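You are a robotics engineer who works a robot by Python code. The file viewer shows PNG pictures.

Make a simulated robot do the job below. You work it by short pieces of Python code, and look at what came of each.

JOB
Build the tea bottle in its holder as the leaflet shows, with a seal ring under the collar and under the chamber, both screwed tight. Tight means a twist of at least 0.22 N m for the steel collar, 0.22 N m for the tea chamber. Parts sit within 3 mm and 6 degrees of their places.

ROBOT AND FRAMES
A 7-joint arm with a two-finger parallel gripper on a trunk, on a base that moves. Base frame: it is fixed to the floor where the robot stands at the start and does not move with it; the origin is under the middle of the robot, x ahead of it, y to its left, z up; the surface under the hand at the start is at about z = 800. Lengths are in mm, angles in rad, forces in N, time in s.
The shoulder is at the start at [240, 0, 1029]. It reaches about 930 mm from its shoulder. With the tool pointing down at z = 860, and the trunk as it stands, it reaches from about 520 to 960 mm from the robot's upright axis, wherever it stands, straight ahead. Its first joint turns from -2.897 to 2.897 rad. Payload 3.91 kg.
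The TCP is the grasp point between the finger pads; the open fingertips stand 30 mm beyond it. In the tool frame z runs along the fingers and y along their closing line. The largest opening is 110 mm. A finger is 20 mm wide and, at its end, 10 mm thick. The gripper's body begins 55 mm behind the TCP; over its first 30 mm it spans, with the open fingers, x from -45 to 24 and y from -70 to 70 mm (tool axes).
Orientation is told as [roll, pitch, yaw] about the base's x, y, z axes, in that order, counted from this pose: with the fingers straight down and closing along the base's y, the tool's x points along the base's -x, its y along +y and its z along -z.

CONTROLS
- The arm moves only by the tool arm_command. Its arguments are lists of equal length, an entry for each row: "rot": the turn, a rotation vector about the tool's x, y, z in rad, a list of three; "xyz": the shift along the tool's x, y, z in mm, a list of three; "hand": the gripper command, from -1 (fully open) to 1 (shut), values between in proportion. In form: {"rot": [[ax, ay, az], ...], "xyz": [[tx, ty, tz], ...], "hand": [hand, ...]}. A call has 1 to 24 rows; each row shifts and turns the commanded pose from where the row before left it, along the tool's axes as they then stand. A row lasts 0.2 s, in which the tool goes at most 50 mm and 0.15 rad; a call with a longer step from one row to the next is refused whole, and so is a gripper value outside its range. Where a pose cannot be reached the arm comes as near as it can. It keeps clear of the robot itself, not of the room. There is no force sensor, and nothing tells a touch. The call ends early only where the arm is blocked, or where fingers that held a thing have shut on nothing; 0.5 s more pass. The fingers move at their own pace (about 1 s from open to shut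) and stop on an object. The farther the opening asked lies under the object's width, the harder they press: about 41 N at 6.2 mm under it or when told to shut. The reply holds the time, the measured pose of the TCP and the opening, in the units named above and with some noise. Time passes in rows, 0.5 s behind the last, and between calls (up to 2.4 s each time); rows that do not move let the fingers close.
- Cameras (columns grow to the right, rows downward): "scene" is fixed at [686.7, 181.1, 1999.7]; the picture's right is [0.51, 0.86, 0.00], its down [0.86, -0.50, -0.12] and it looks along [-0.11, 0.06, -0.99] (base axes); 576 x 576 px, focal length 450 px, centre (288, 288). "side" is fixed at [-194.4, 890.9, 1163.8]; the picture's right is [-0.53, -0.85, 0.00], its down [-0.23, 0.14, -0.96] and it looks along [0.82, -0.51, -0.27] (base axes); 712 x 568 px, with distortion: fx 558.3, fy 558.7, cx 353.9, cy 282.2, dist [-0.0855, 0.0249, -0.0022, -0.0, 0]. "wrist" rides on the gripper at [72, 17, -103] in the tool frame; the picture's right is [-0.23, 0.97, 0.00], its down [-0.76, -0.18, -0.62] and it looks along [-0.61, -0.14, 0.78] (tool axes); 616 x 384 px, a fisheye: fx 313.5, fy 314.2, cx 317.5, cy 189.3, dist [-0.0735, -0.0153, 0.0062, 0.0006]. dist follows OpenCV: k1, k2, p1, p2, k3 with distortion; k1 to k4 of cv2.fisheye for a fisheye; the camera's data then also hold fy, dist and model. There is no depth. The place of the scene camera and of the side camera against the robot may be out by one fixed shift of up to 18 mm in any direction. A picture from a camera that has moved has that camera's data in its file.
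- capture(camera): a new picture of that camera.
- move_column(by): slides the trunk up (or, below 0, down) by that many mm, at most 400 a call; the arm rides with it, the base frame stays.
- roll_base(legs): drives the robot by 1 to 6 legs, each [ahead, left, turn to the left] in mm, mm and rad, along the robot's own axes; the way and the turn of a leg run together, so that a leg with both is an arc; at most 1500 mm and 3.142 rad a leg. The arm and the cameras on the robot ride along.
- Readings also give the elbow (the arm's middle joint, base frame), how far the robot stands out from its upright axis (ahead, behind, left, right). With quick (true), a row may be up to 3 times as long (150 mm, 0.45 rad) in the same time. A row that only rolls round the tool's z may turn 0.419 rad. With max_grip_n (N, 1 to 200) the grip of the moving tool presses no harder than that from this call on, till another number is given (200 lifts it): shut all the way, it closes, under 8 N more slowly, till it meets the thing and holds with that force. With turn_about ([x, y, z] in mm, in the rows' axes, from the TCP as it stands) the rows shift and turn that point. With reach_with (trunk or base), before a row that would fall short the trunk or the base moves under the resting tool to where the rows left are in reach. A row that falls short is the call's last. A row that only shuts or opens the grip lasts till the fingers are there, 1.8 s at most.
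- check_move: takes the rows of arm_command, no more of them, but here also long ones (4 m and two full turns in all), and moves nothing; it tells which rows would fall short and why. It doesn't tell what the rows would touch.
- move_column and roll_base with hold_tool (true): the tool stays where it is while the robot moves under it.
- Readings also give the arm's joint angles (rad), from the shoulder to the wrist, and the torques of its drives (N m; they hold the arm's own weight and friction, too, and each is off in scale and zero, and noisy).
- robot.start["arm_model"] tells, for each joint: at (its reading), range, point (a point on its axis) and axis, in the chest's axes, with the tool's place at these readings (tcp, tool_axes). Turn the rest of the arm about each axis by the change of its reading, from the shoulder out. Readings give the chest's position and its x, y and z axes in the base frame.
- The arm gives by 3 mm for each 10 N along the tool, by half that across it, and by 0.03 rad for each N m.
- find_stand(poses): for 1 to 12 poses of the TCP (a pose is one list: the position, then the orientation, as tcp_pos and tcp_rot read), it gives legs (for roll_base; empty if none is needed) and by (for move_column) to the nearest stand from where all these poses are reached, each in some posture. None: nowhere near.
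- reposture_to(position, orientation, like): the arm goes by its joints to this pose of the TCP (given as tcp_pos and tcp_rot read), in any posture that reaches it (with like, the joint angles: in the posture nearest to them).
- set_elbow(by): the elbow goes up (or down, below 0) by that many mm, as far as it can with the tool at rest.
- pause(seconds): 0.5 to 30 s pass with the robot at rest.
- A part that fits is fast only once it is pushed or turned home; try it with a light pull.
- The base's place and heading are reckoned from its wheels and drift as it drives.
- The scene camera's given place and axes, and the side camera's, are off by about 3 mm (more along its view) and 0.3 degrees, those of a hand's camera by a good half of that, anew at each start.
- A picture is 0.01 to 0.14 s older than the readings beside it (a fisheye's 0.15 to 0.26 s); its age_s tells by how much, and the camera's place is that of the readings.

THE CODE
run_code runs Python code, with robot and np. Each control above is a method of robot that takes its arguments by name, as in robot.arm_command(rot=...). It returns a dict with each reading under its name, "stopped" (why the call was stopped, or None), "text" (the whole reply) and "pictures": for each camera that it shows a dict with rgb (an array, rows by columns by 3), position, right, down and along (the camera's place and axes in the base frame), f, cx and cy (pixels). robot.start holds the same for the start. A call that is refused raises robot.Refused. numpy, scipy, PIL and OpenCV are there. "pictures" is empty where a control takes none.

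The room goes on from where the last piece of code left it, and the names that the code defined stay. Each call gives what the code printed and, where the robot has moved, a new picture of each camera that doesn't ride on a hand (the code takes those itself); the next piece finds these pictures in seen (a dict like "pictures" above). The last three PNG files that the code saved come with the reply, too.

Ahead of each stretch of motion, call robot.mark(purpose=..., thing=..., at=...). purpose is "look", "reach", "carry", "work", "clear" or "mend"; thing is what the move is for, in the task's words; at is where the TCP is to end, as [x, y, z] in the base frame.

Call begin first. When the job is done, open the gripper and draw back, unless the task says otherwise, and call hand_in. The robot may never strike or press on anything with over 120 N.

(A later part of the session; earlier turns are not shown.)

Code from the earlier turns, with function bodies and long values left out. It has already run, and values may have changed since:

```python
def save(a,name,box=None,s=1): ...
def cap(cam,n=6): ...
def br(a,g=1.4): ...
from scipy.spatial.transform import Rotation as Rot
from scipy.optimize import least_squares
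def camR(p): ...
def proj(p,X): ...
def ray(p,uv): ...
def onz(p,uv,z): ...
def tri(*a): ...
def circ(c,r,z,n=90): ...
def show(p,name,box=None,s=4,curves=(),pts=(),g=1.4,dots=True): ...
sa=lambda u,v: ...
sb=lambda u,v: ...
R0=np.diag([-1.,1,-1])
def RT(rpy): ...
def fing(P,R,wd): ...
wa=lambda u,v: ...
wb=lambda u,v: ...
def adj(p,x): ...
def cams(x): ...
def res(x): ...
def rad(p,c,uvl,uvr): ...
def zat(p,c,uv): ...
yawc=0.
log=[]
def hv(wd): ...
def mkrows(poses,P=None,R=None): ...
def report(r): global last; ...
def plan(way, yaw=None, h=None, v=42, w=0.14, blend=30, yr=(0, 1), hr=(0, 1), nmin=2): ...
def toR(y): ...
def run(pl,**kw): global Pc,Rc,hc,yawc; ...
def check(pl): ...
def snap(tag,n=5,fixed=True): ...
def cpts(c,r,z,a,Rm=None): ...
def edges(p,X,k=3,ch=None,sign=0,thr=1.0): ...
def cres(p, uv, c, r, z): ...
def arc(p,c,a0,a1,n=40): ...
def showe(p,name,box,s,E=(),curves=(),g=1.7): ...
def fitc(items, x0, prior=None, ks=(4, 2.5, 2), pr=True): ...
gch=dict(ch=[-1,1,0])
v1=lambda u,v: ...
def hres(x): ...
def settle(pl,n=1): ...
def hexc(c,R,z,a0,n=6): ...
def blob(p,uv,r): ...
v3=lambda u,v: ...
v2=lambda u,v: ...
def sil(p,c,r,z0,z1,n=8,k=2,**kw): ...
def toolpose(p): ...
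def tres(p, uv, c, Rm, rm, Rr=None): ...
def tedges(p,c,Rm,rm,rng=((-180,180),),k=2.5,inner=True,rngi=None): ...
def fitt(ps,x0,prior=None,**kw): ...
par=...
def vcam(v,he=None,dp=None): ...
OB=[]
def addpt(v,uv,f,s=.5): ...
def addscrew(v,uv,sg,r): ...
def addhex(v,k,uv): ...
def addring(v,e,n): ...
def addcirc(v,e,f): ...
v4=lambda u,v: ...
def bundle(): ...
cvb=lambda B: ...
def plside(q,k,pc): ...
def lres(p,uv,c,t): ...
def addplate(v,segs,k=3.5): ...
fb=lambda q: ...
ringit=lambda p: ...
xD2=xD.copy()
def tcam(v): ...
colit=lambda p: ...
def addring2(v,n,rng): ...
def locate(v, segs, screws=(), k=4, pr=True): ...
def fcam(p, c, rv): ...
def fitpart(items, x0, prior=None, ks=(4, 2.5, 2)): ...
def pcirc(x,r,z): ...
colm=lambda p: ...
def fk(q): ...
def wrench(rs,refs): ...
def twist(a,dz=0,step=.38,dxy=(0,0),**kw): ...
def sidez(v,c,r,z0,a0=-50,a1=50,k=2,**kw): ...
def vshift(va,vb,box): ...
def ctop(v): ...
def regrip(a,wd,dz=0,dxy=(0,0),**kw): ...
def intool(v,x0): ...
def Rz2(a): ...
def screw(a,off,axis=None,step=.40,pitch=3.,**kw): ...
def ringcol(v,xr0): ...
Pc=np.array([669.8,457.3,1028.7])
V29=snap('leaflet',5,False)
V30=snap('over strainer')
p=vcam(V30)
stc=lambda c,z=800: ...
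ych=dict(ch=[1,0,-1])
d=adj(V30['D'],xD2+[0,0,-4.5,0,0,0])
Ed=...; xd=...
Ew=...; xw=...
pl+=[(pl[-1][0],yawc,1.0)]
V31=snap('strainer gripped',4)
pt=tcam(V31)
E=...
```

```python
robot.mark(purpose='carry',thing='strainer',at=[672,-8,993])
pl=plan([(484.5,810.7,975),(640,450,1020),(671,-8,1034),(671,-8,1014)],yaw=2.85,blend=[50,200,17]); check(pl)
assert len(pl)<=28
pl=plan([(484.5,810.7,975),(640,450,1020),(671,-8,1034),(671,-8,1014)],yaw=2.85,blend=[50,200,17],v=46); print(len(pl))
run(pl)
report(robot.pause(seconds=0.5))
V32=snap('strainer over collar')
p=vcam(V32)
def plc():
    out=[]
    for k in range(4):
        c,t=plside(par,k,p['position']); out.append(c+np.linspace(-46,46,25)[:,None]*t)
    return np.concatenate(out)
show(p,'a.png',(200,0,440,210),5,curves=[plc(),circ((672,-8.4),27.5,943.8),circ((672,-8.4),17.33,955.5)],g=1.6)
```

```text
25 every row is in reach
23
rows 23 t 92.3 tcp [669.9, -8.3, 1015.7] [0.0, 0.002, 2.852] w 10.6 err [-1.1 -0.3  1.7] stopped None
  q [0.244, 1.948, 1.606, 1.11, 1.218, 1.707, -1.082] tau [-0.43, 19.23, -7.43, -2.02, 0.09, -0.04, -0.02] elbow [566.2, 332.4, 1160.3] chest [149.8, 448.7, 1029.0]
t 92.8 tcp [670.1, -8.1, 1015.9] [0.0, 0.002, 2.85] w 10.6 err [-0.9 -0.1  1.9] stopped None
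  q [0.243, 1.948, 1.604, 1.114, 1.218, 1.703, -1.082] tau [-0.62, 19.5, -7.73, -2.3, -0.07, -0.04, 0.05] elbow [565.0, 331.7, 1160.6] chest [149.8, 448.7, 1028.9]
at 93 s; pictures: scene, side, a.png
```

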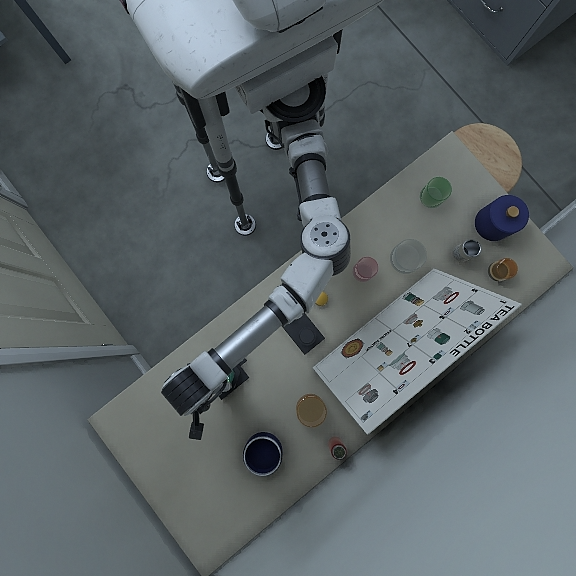

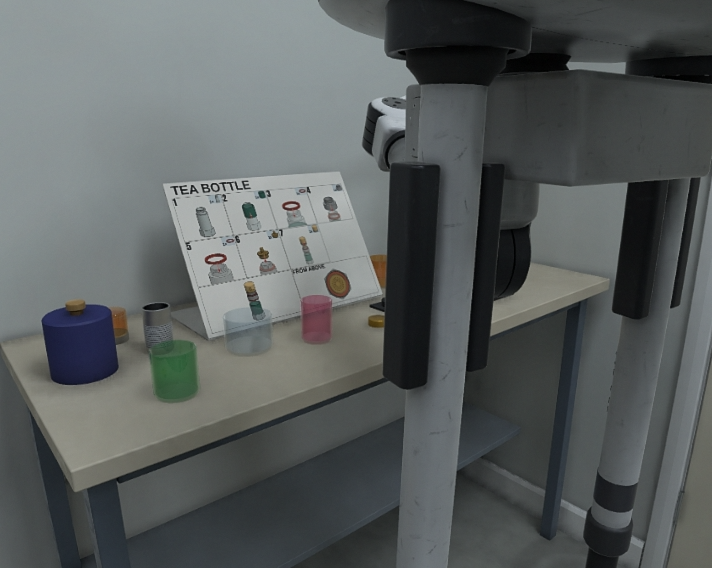

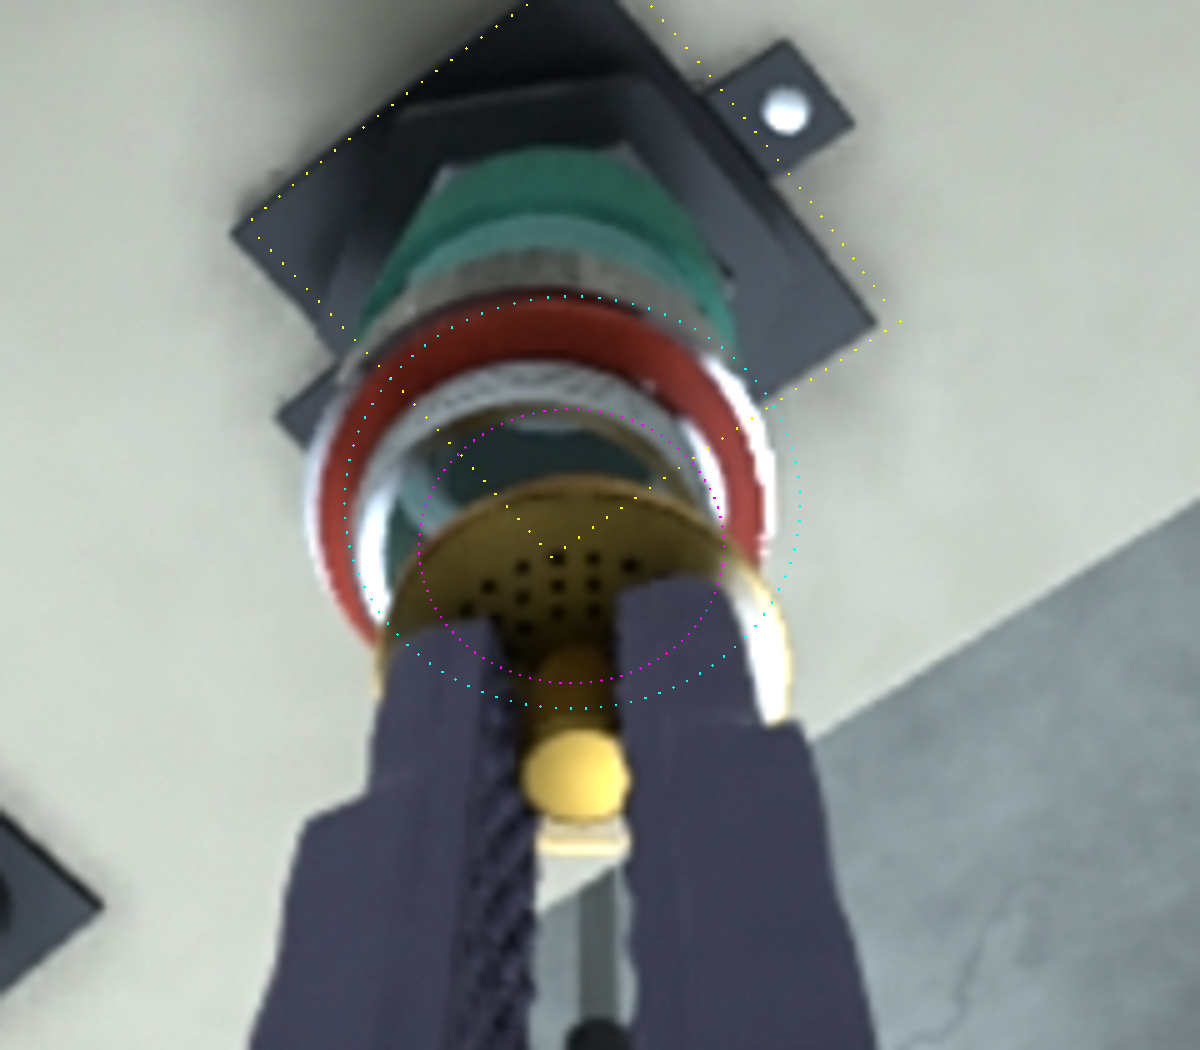

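```python
def locate(v,segs,screws=(),k=4,dp0=np.zeros(6),sg=np.array([.8,.8,.8,.002,.002,.002])):
    v['dp']=np.array(dp0,float)
    for kk in (k,2.5):
        n0=len(OB); E=addplate(v,segs,k=kk); p=vcam(v,dp=v['dp'])
        for s_ in screws:
            X=cpts(par['hex'][:2],par['scr'][0],par['scr'][1],[par['hex'][4]-s_*np.pi/2]); addscrew(v,proj(p,X)[0],s_,7.5)
        obs=OB[n0:]; del OB[n0:]
        s=least_squares(lambda d:np.concatenate([f(vcam(v,dp=d),par) for _,f in obs]+[(d-dp0)/sg]),v['dp'],loss='soft_l1',x_scale=sg); v['dp']=s.x
    print('dp',s.x*[1,1,1,1e3,1e3,1e3],'true tcp',np.array(v['r']['tcp_pos'])+s.x[:3],'cost',s.cost); return vcam(v,dp=s.x),E
seg32=[(2,-30,40),(1,18,40),(1,-42,-16),(0,20,40),(3,-42,-28)]
p,E=locate(V32,seg32,screws=(-1,),k=5,dp0=np.array([-3,-3,0,0,0,0.]),sg=np.array([10,10,1.2,.002,.002,.01]))
xk,Ek=fitpart([(p,17.33,38,-90,-25,{}),(p,17.33,38,25,45,{}),(p,29,21.3,-105,-65,dict(ch=[1,1,1],sign=0)),(p,29,21.3,45,100,dict(ch=[1,1,1])),(p,29,0,-40,40,gch)],[671.8,-8.5,917.5,0,0],prior=lambda x:np.r_[x[3:]/.002,(x[2]-917.5)*3],ks=(1.5,1.5))
def strn(v,x0=(0,0,-35)):
    pt=tcam(v)
    return fitc([(pt,lambda x:(x[:2],x[3],x[2]-1),-55,55,ych),(pt,lambda x:(x[:2],x[3],x[2]+1),170,195,ych),(pt,lambda x:(x[:2],x[3],x[2]),70,92,ych),(pt,lambda x:(x[:2],x[3],x[2]),-88,-70,ych)],list(x0)+[20.8],prior=lambda x:[(x[2]-x0[2])*2],ks=(5,3,2))
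xs1,Es=strn(V32,(1,.4,-35.3)); xs0,_=strn(V31,(1,.4,-35.3))
Rt=Rot.from_rotvec(V32['dp'][3:]).as_matrix()@RT(V32['r']['tcp_rot'])@R0
Sb=np.array(V32['r']['tcp_pos'])+V32['dp'][:3]+Rt@[xs1[0],xs1[1],xs1[2]-14.7]; print('strainer bottom',Sb,'collar',xk[:3])
showe(p,'a.png',(230,0,400,190),6,E+Ek+Es,curves=[pcirc(xk,17.33,38),pcirc(xk,29,21.3)],g=1.2)
```

```text
strainer over collar [7, 8, 8, 8, 8]
strainer over collar [8, 8, 8, 8, 8]
dp [-0.693 -4.396  0.361 -0.071  0.173 -2.157] true tcp [ 669.407  -12.496 1016.261] cost 6.470599156518784
[672.177  -8.363 917.518] tilt deg [-0.002 -0.   ] med 0.18 [11, 6, 6, 6, 16]
[  1.046   0.068 -35.299  21.173] med [(22, 0.45), (6, 0.05), (6, 0.64), (2, 1.56)]
[  0.961  -0.008 -35.296  20.895] med [(22, 0.37), (6, 0.27), (4, 0.14), (6, 0.17)]
strainer bottom [668.473 -12.291 966.26 ] collar [672.177  -8.363 917.518]
at 93 s; pictures: a.png
```

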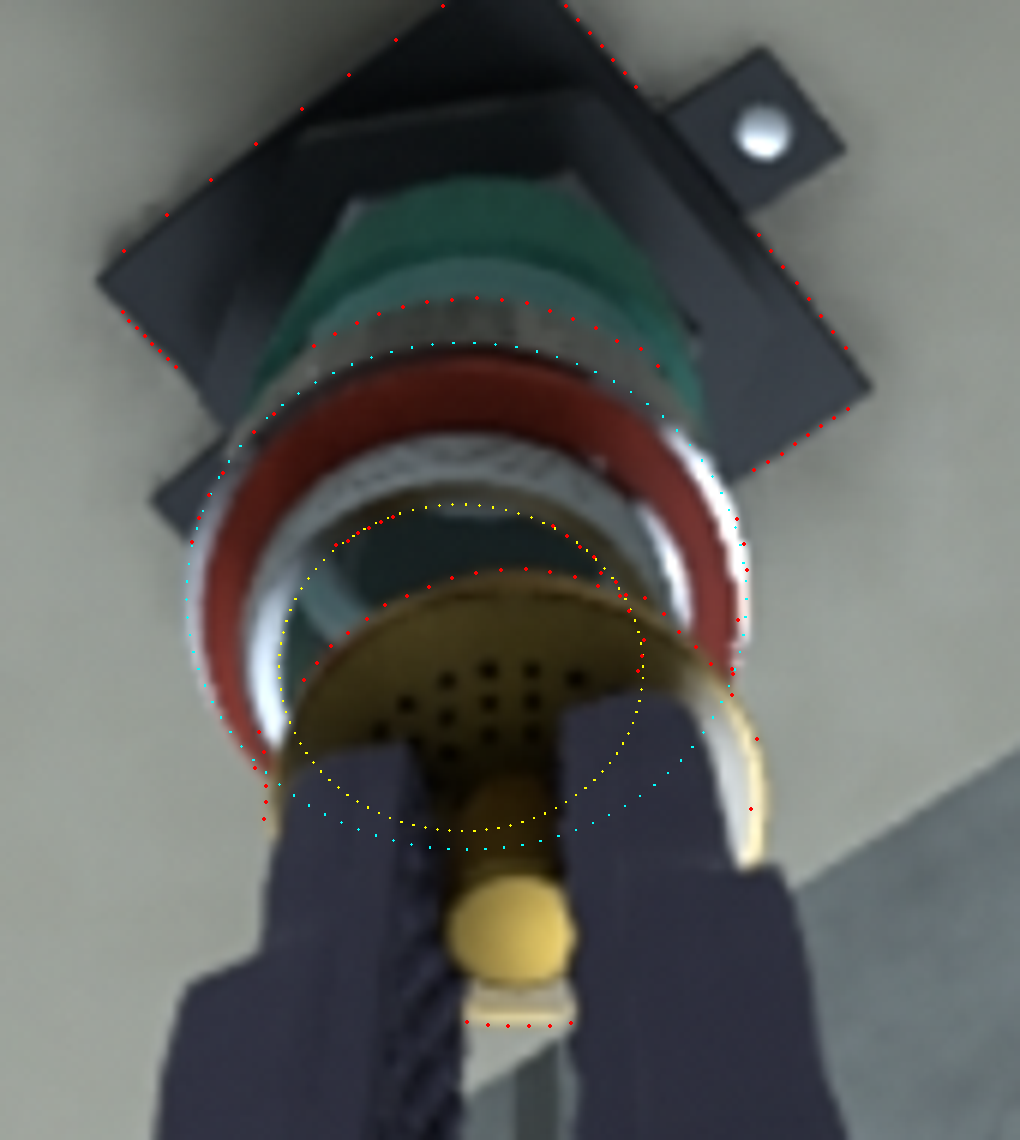

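```python
P0=Pc.copy()
run([(P0+[2.4,3,-3],yawc,1.),(P0+[3.1,3.8,-7],yawc,1.)])
report(robot.pause(seconds=0.5))
DP0=V32['dp'].copy(); DP0[3:5]=0; SG=np.array([1.2,1.2,1,.002,.002,.003])
def strpos(v):
    p,E=locate(v,seg32,screws=(-1,),k=4,dp0=DP0,sg=SG)
    xs1,Es=strn(v,(1,0,-35.3))
    Rt=Rot.from_rotvec(v['dp'][3:]).as_matrix()@RT(v['r']['tcp_rot'])@R0
    Sb=np.array(v['r']['tcp_pos'])+v['dp'][:3]+Rt@[1,0.05,-50]; print('strainer bottom',Sb,'off',Sb[:2]-[672.1,-8.4]); return p,Sb,E+Es
V33=snap('strainer near',5,False); p,Sb,E=strpos(V33)
showe(p,'a.png',(230,0,400,190),6,E,curves=[pcirc(xk,17.33,38),pcirc(xk,29,21.3)],g=1.2)
```

```text
rows 2 t 93.5 tcp [672.2, -3.8, 1010.4] [0.002, 0.002, 2.85] w 10.6 err [-1.9  0.4  3.4] stopped None
  q [0.225, 1.941, 1.606, 1.133, 1.22, 1.693, -1.082] tau [-0.57, 19.32, -7.6, -1.95, 0.07, -0.09, 0.02] elbow [570.5, 339.2, 1155.7] chest [149.8, 448.6, 1028.9]
t 94.0 tcp [672.2, -3.6, 1010.5] [0.002, 0.002, 2.85] w 10.6 err [-1.9  0.6  3.5] stopped None
  q [0.225, 1.941, 1.606, 1.133, 1.22, 1.693, -1.084] tau [-0.32, 19.84, -7.66, -2.43, 0.04, -0.02, 0.07] elbow [570.5, 339.2, 1155.7] chest [149.8, 448.7, 1028.9]
strainer near [8, 8, 8, 8, 8]
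strainer near [8, 8, 8, 8, 8]
dp [-0.307 -4.315 -0.452  0.046 -0.08  -2.508] true tcp [ 671.893   -7.915 1010.048] cost 7.1284617671496555
[  0.845  -0.279 -35.295  20.982] med [(21, 0.53), (6, 0.47), (6, 0.94), (6, 1.84)]
strainer bottom [670.992  -7.795 960.046] off [-1.108  0.605]
at 94 s; pictures: scene, side, a.png
```

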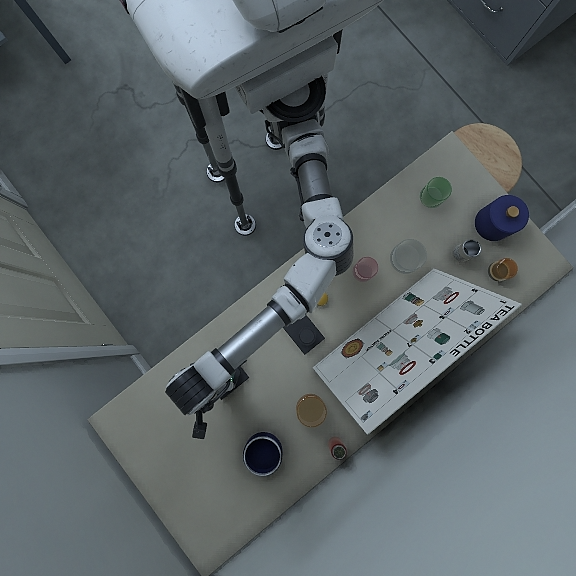

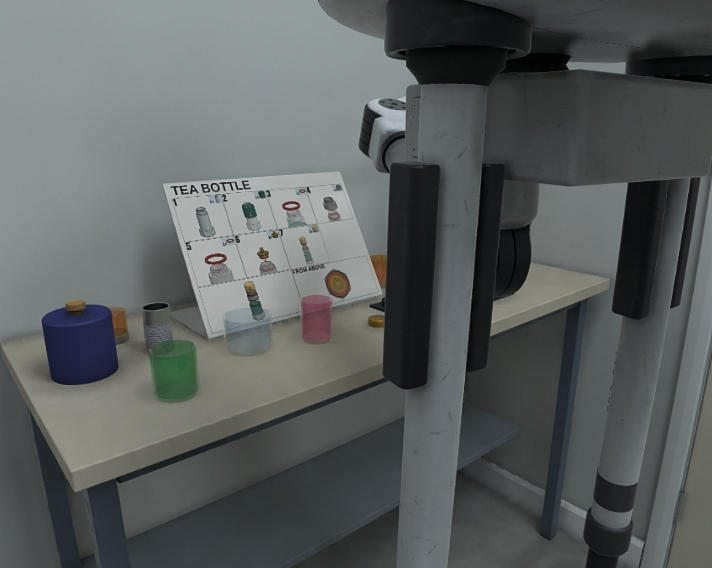

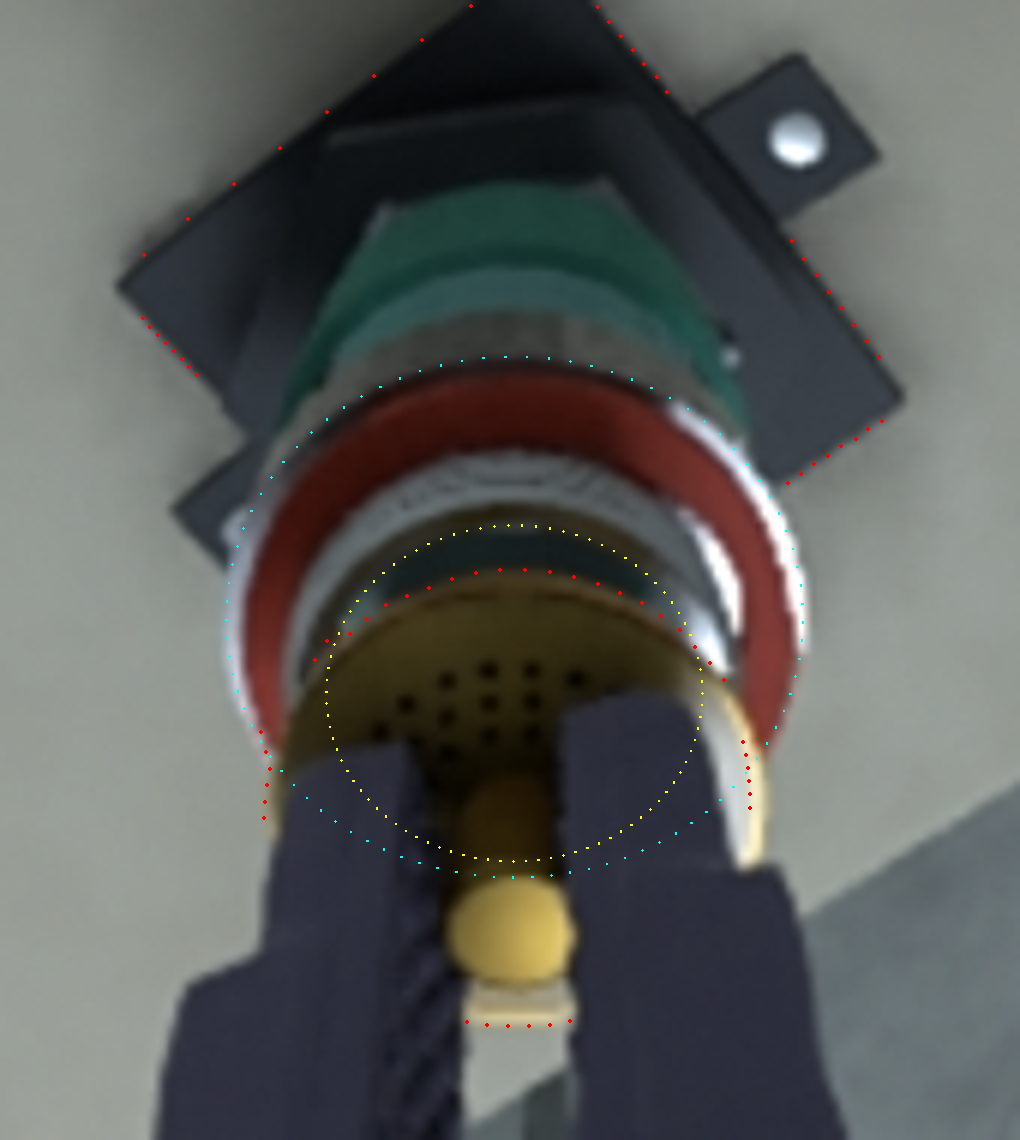

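```python
ref=log[-2:]
P0=Pc+[.4,-.3,0]
run([(P0+[0,0,z],yawc,1.) for z in (-2,-5,-9,-13,-15.5)])
report(robot.pause(seconds=0.5))
print(wrench(log[-2:],ref))
V34=snap('strainer in',5,False); p,Sb,E=strpos(V34)
showe(p,'a.png',(230,0,400,190),6,[],curves=[pcirc(xk,21,38),pcirc(xk,29,21.3)],g=1.2)
```

```text
rows 5 t 95.3 tcp [672.9, -5.0, 994.5] [0.0, 0.002, 2.85] w 10.6 err [-1.6 -0.5  3. ] stopped None
  q [0.218, 1.923, 1.616, 1.155, 1.232, 1.669, -1.093] tau [-0.43, 19.21, -8.08, -2.23, 0.04, -0.02, -0.02] elbow [572.3, 341.9, 1151.3] chest [149.8, 448.6, 1028.9]
t 95.8 tcp [672.7, -5.0, 994.6] [0.0, 0.002, 2.85] w 10.6 err [-1.8 -0.5  3.1] stopped None
  q [0.218, 1.923, 1.616, 1.155, 1.232, 1.669, -1.093] tau [-0.14, 19.43, -7.87, -2.56, -0.02, -0.05, -0.02] elbow [572.3, 341.9, 1151.3] chest [149.8, 448.7, 1028.9]
[-0.144 -0.164  0.056  0.027  0.032  0.065]
strainer in [8, 8, 8, 8, 8]
strainer in [8, 8, 8, 8, 8]
dp [-0.462 -3.662 -0.278  0.3    0.086 -3.052] true tcp [672.238  -8.662 994.322] cost 4.538327851748317
[  0.969  -0.425 -35.298  21.079] med [(22, 0.43), (6, 0.09), (5, 0.65), (6, 1.42)]
strainer bottom [671.358  -8.434 944.321] off [-0.742 -0.034]
at 96 s; pictures: scene, side, a.png
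```

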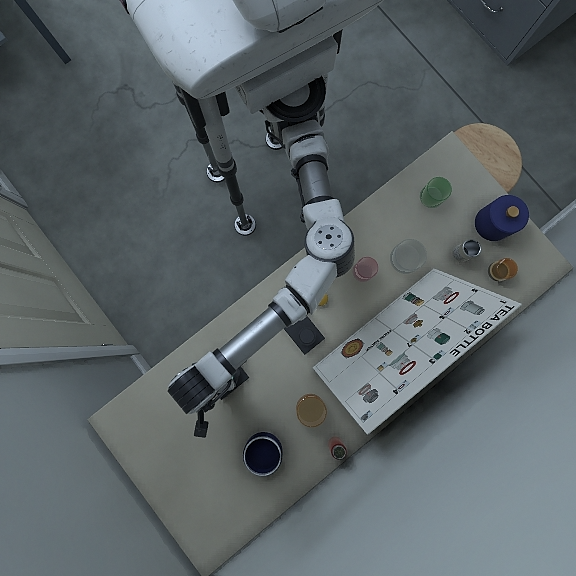

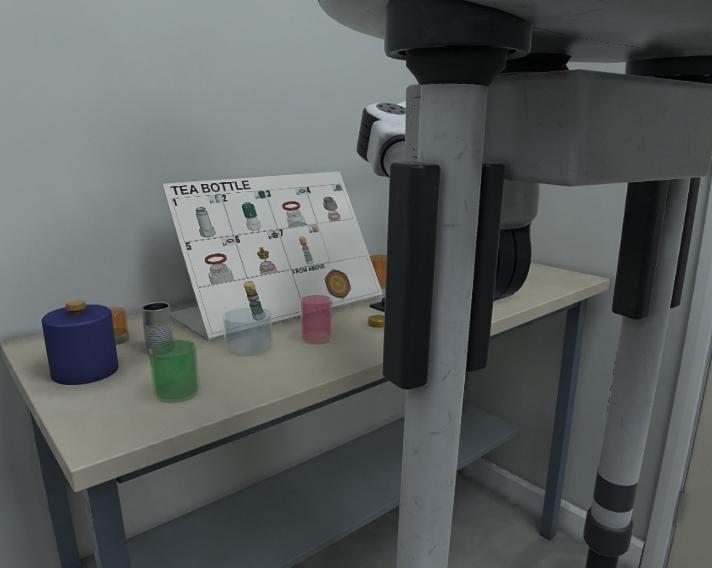

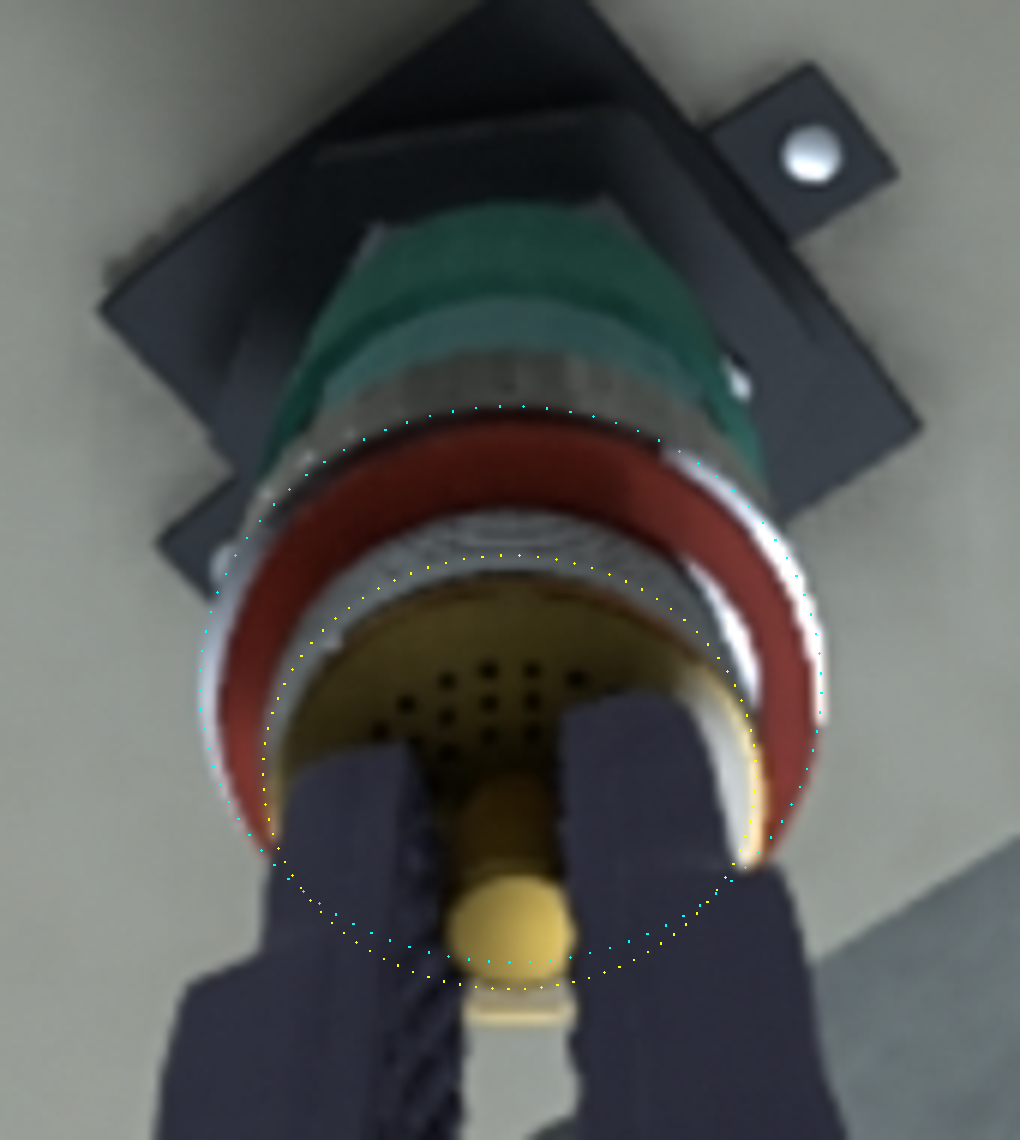

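```python
P0=Pc.copy()
run([(P0+[.6,.2,-1.8],yawc,1.),(P0+[.6,.2,-3.2],yawc,1.)])
report(robot.pause(seconds=0.5))
print(wrench(log[-2:],ref))
V35=snap('strainer seated',5,False); p,Sb,E=strpos(V35)
showe(p,'a.png',(230,0,400,190),6,[],curves=[pcirc(xk,21,38),pcirc(xk,29,21.3)],g=1.2)
```

```text
rows 2 t 96.4 tcp [673.4, -3.8, 991.9] [0.002, 0.004, 2.85] w 10.6 err [-1.7  0.5  3.6] stopped None
  q [0.216, 1.92, 1.616, 1.159, 1.234, 1.665, -1.094] tau [-1.54, 17.01, -6.5, -1.84, 0.08, 0.15, 0.17] elbow [574.2, 340.7, 1150.7] chest [149.5, 448.7, 1029.1]
t 96.9 tcp [673.5, -3.6, 991.9] [0.004, 0.003, 2.85] w 10.6 err [-1.6  0.7  3.6] stopped None
  q [0.215, 1.92, 1.616, 1.161, 1.232, 1.665, -1.093] tau [-0.95, 17.84, -6.11, -1.89, 0.16, 0.2, 0.02] elbow [573.9, 343.2, 1151.2] chest [149.5, 448.7, 1029.0]
[ 0.363  1.386 -3.911 -0.046  0.047 -0.05 ]
strainer seated [7, 8, 8, 8, 8]
strainer seated [8, 8, 8, 8, 8]
dp [-1.188 -4.441  0.517 -0.074  0.432 -2.796] true tcp [672.312  -8.041 992.417] cost 3.8997062757702805
[  1.106  -0.441 -35.299  21.015] med [(22, 0.65), (6, 0.11), (5, 1.14), (6, 1.28)]
strainer bottom [671.405  -8.037 942.415] off [-0.695  0.363]
at 97 s; pictures: scene, side, a.png
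```

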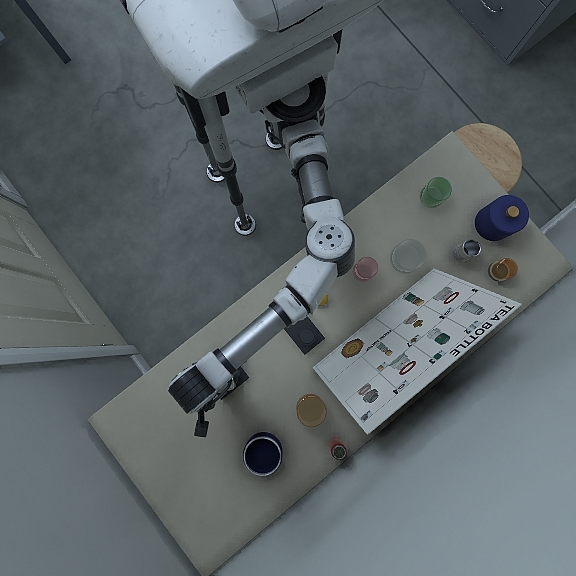

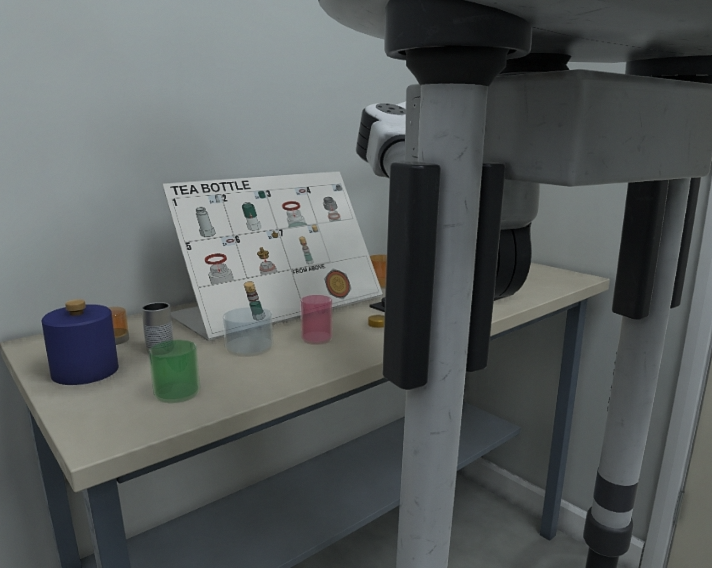

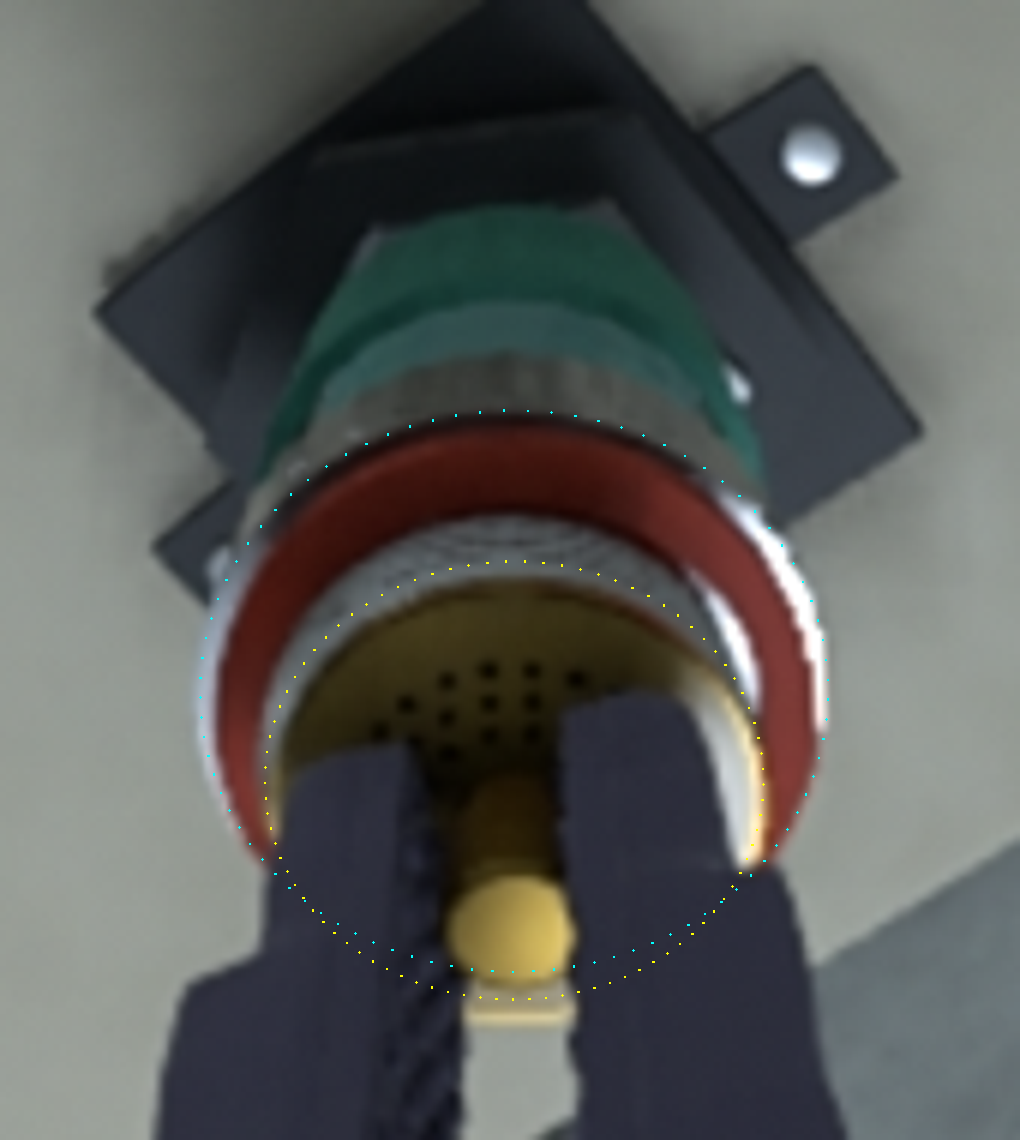

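```python
def box(x0,x1,y0,y1,z0,z1): return np.array([[a,b,c] for a in np.linspace(x0,x1,4) for b in np.linspace(y0,y1,6) for c in np.linspace(z0,z1,4)])
GP=np.concatenate([box(-10,10,-60,60,-55,30),box(-45,24,-70,70,-110,-55),box(55,100,-5,45,-130,-80)]+[circ((0,0),75,z,24) for z in(-150,-180,-205,-250)])
from scipy.spatial import cKDTree
TL,TR,BR,BL=map(np.array,[(865,638,1067),(927,223,1065),(775,201,803),(715,618,803)])
leaf=np.array([(BL*(1-a)+BR*a)*(1-b)+(TL*(1-a)+TR*a)*b for a in np.linspace(0,1,60) for b in np.linspace(0,1,45)])
cyl=lambda c,r,z:np.concatenate([circ(c,r,zz,40) for zz in np.linspace(800,z,12)]+[circ(c,rr,z,30) for rr in np.linspace(1,r,5)])
OBS={'leaflet':leaf,'canister':np.r_[cyl((693,825),56,897),cyl((693,825),17,916)],'can':cyl((719,703),25,881),'green':cyl((543,720),36,872),'pink':cyl((600,440),35,890),'clear':cyl((645,555),48,875)}
TREE={k:cKDTree(v) for k,v in OBS.items()}
def clear(pl,extra=None):
    G=GP if extra is None else np.r_[GP,extra]
    q=[(Pc,yawc,0)]+list(pl); pts=np.concatenate([ (a[0]*(1-t)+b[0]*t)+G@toR(a[1]*(1-t)+b[1]*t).T for a,b in zip(q,q[1:]) for t in(.33,.66,1)])
    print({k:round(float(t.query(pts)[0].min())) for k,t in TREE.items()})
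robot.mark(purpose='clear',thing='strainer',at=[674,-4,1025])
run([(Pc.copy(),yawc,hv(30))])
V36=snap('strainer released',4,False)
pl=plan([(Pc[0],Pc[1],1035),(690,690,995),(809,764,975),(809,764,912)],yaw=3.2,h=hv(82),blend=[20,120,50],v=46,hr=(.05,.6)); check(pl); clear(pl); clear(pl+[(np.array([809,764,846]),3.2,0)])
show(V36['W'],'a.png',(230,0,400,190),5,g=1.2)
```

```text
rows 1 t 97.8 tcp [672.5, -3.9, 991.1] [0.004, 0.003, 2.852] w 29.7 err [-2.6  0.4  2.8] stopped None
  q [0.213, 1.918, 1.618, 1.164, 1.234, 1.662, -1.094] tau [-0.22, 18.64, -6.87, -2.4, 0.07, -0.15, 0.08] elbow [575.3, 345.4, 1150.9] chest [149.7, 448.7, 1028.9]
22 every row is in reach
{'leaflet': 42, 'canister': 46, 'can': 59, 'green': 145, 'pink': 93, 'clear': 91}
{'leaflet': 42, 'canister': 13, 'can': 32, 'green': 145, 'pink': 93, 'clear': 91}
at 98 s; pictures: scene, side, a.png
```

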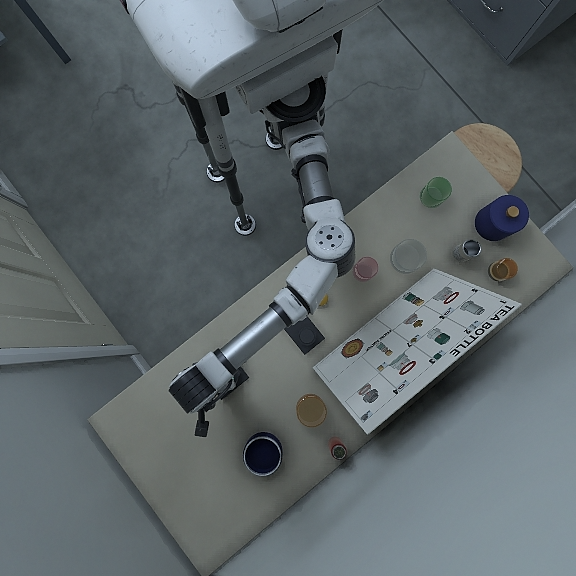

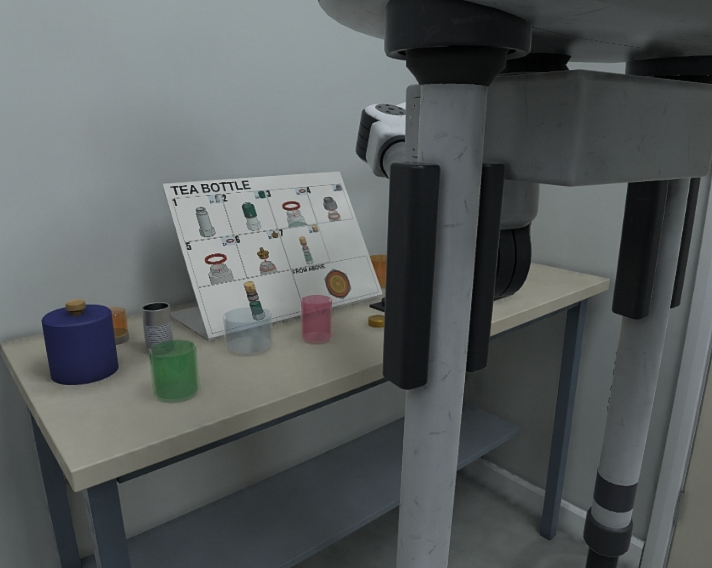

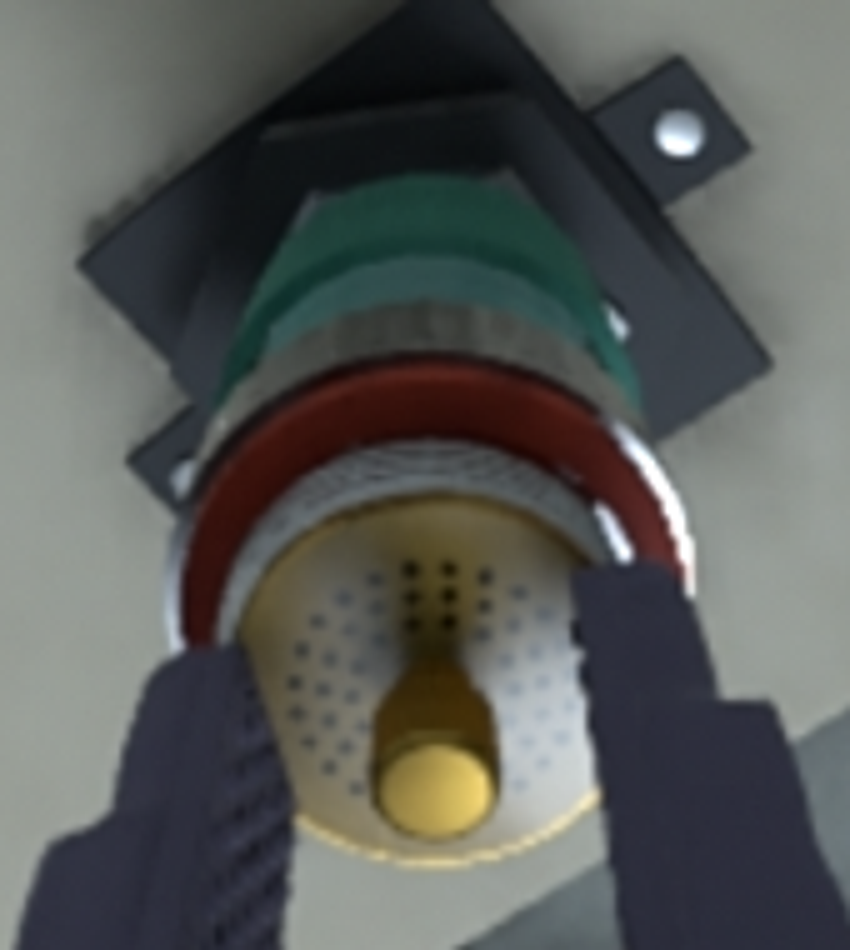

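```python
robot.mark(purpose='reach',thing='tea chamber',at=[809,764,849])
run(pl)
report(robot.pause(seconds=0.5))
V37=snap('over chamber')
p=vcam(V37)
chc=lambda c:[circ(c,27.5,800),circ(c,27.5,812),circ(c,25.5,860)]
show(p,'a.png',None,2.4,curves=chc((809,764))+[circ((693,825),56,897),circ((719,703),25,881)],g=1.5)
show(p,'b.png',(240,20,400,180),7,g=1.6)
show(adj(V37['D'],xD2),'c.png',(40,200,220,380),6)
```

```text
rows 22 t 102.6 tcp [807.5, 764.5, 912.5] [-0.001, -0.006, -3.085] w 81.8 err [-1.5  0.5  0.5] stopped None
  q [-1.084, 1.717, 1.546, 1.124, 1.449, 1.66, -0.105] tau [-0.47, 20.6, -7.81, -0.17, 0.06, -0.08, 0.01] elbow [448.9, 746.5, 1080.2] chest [149.7, 448.7, 1029.4]
t 103.1 tcp [807.5, 764.4, 912.9] [-0.001, -0.005, -3.085] w 81.8 err [-1.5  0.4  0.9] stopped None
  q [-1.084, 1.717, 1.546, 1.126, 1.449, 1.66, -0.105] tau [-0.24, 20.64, -8.47, -0.48, -0.04, 0.03, 0.03] elbow [448.8, 745.0, 1081.4] chest [149.8, 448.7, 1029.4]
at 103 s; pictures: scene, side, a.png, b.png, c.png
```

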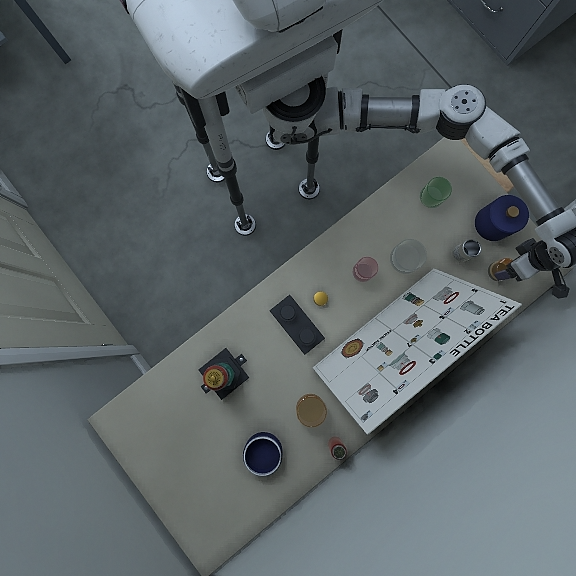

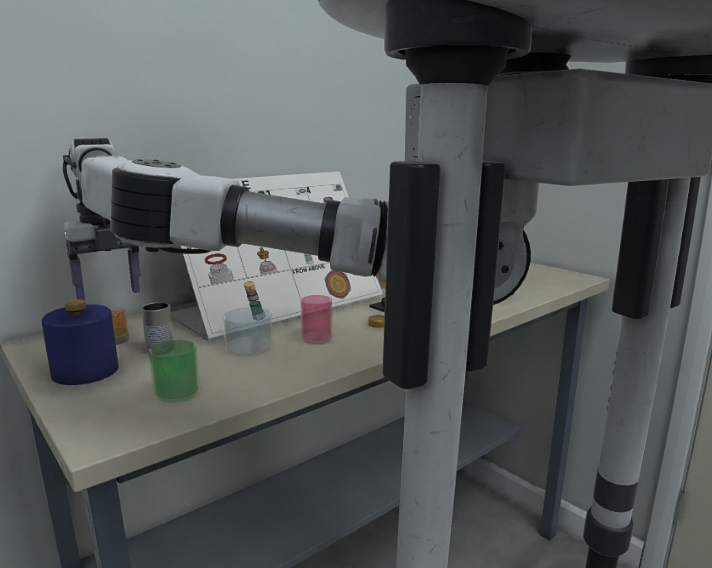

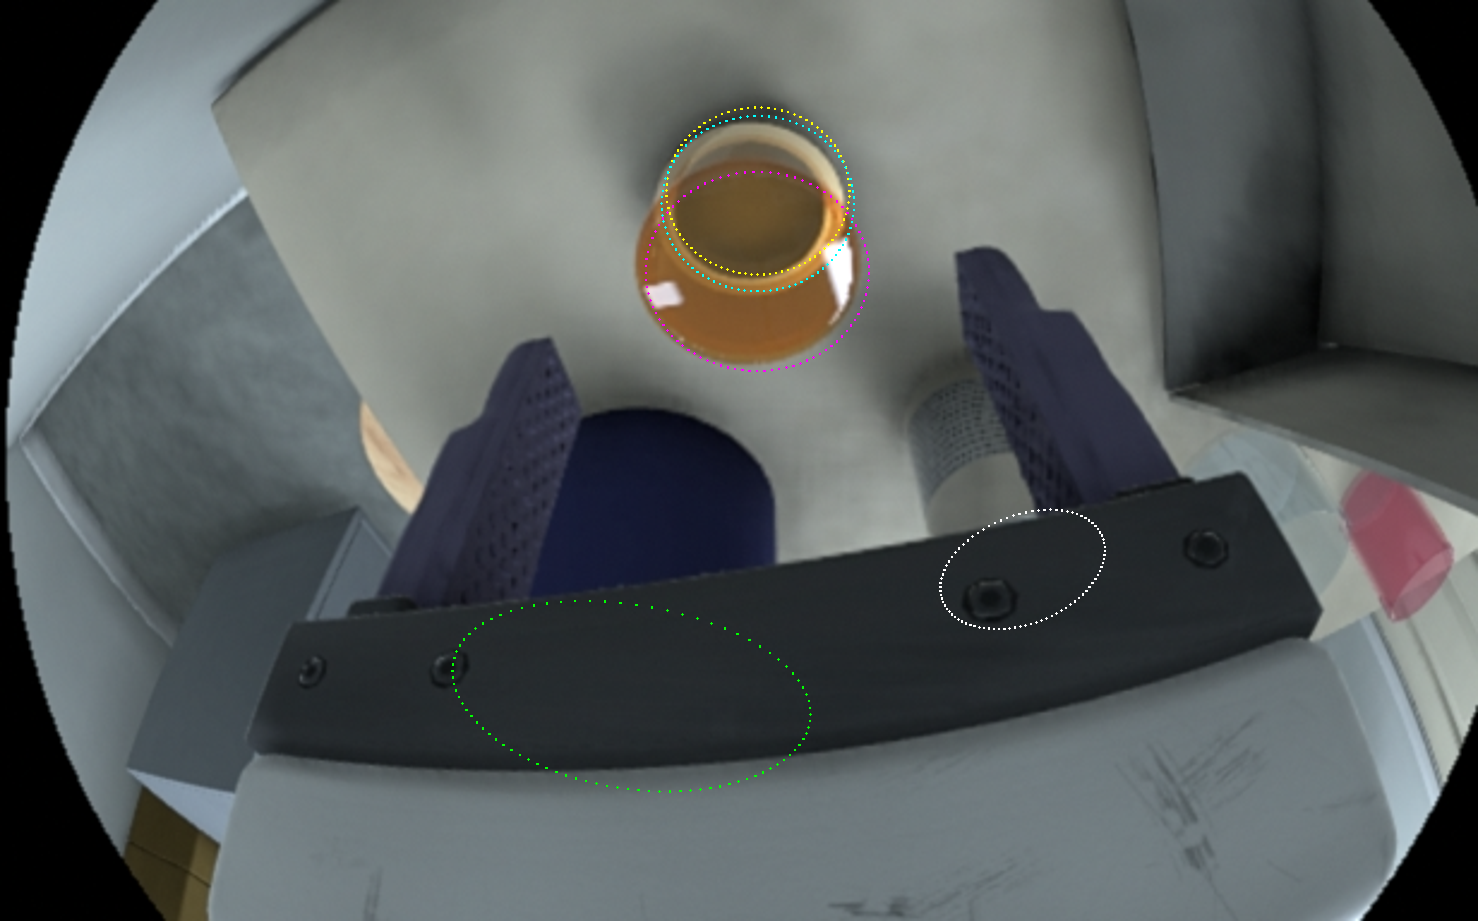

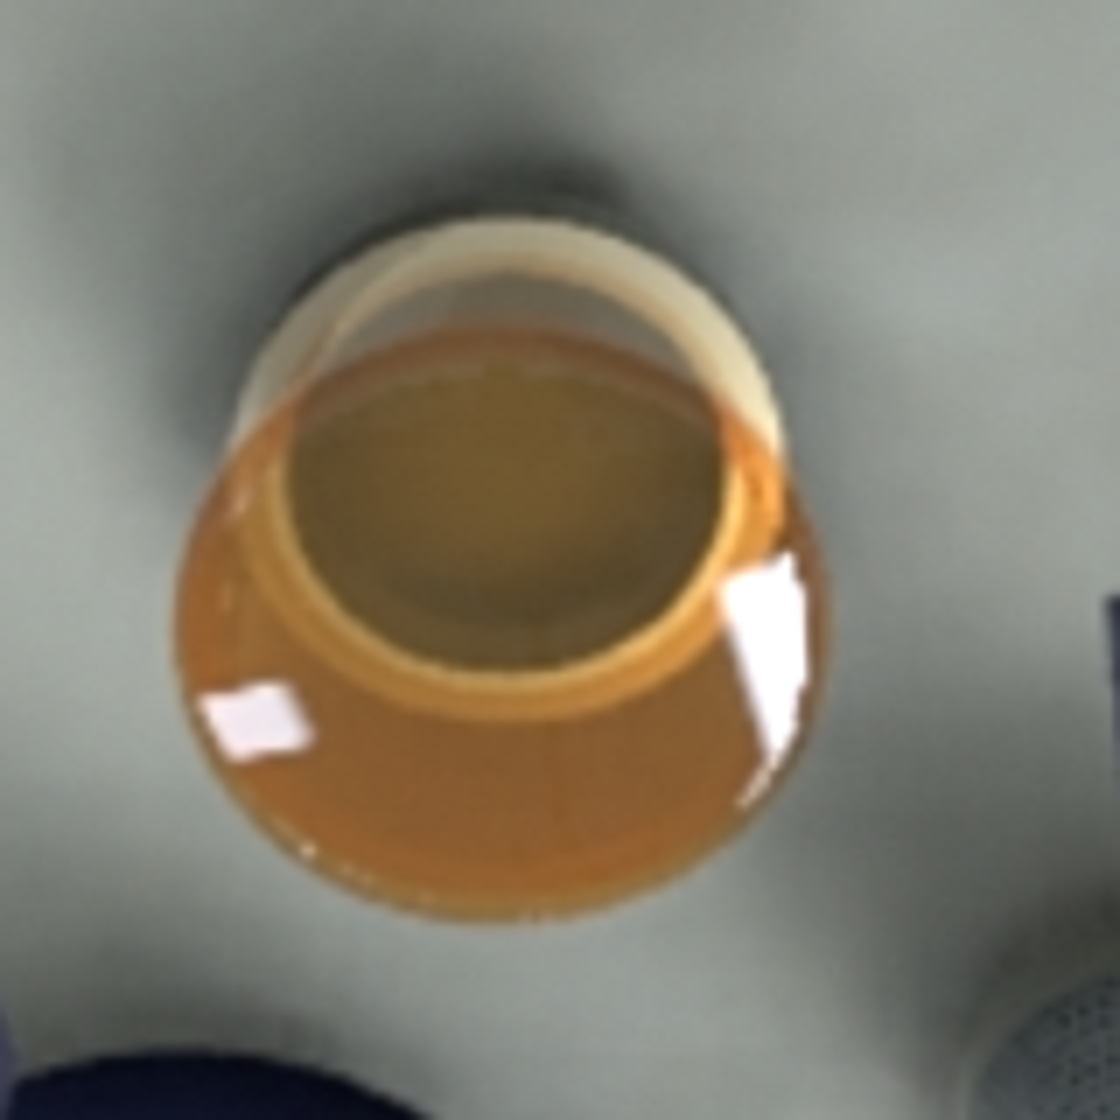

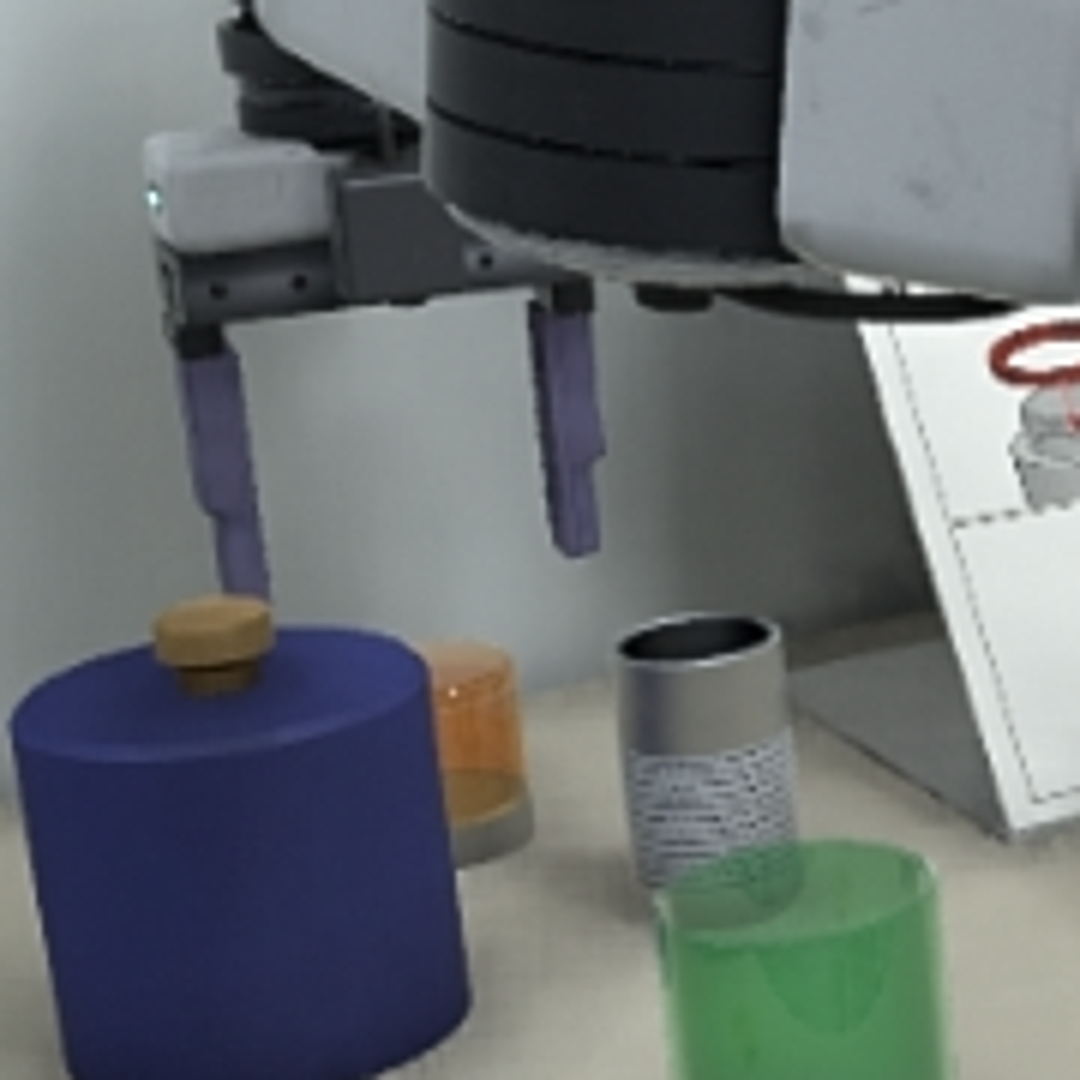

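```python
gl=dict(ch=[1,1,0])
chit=lambda p:[(p,lambda x:(x[:2],x[2],x[3]),-70,70,gl),(p,lambda x:(x[:2],x[2],x[3]),125,235,gl),(p,lambda x:(x[:2],x[4],x[3]),-180,180,gl),(p,lambda x:(x[:2],x[5],x[6]),100,260,ych),(p,lambda x:(x[:2],x[5],x[7]),-60,60,dict(ch=[1,-1,0]))]
xh,E=fitc(chit(p),[808.8,766,27,812,22,25.5,857,855],prior=lambda x:[(x[3]-811.5)*10],ks=(3,2,2))
showe(p,'b.png',(250,30,380,165),7,E,g=1.6)
d=adj(V37['D'],xD2)
s6=lambda u,v:(40+u/6,200+v/6)
near=xh[:2]+27*np.array([-.99,.12]); print([zat(d,near,s6(462,v)) for v in(835,865)],zat(d,xh[:2]-25*np.array([-.99,.12]),s6(470,642)))
print('canister top',zat(d,(693,821),s6(222,690)),zat(d,(638,825),s6(290,1088)))
```

```text
[807.569 766.709  27.308 811.5    21.708  27.148 851.213 848.441] med [(28, 0.1), (21, 0.1), (72, 0.11), (31, 0.18), (23, 0.35)]
[np.float64(814.1760025785102), np.float64(805.0404169580868)] 856.0551543428339
canister top 895.2674770820563 808.5819247882039
at 103 s; pictures: b.png
```

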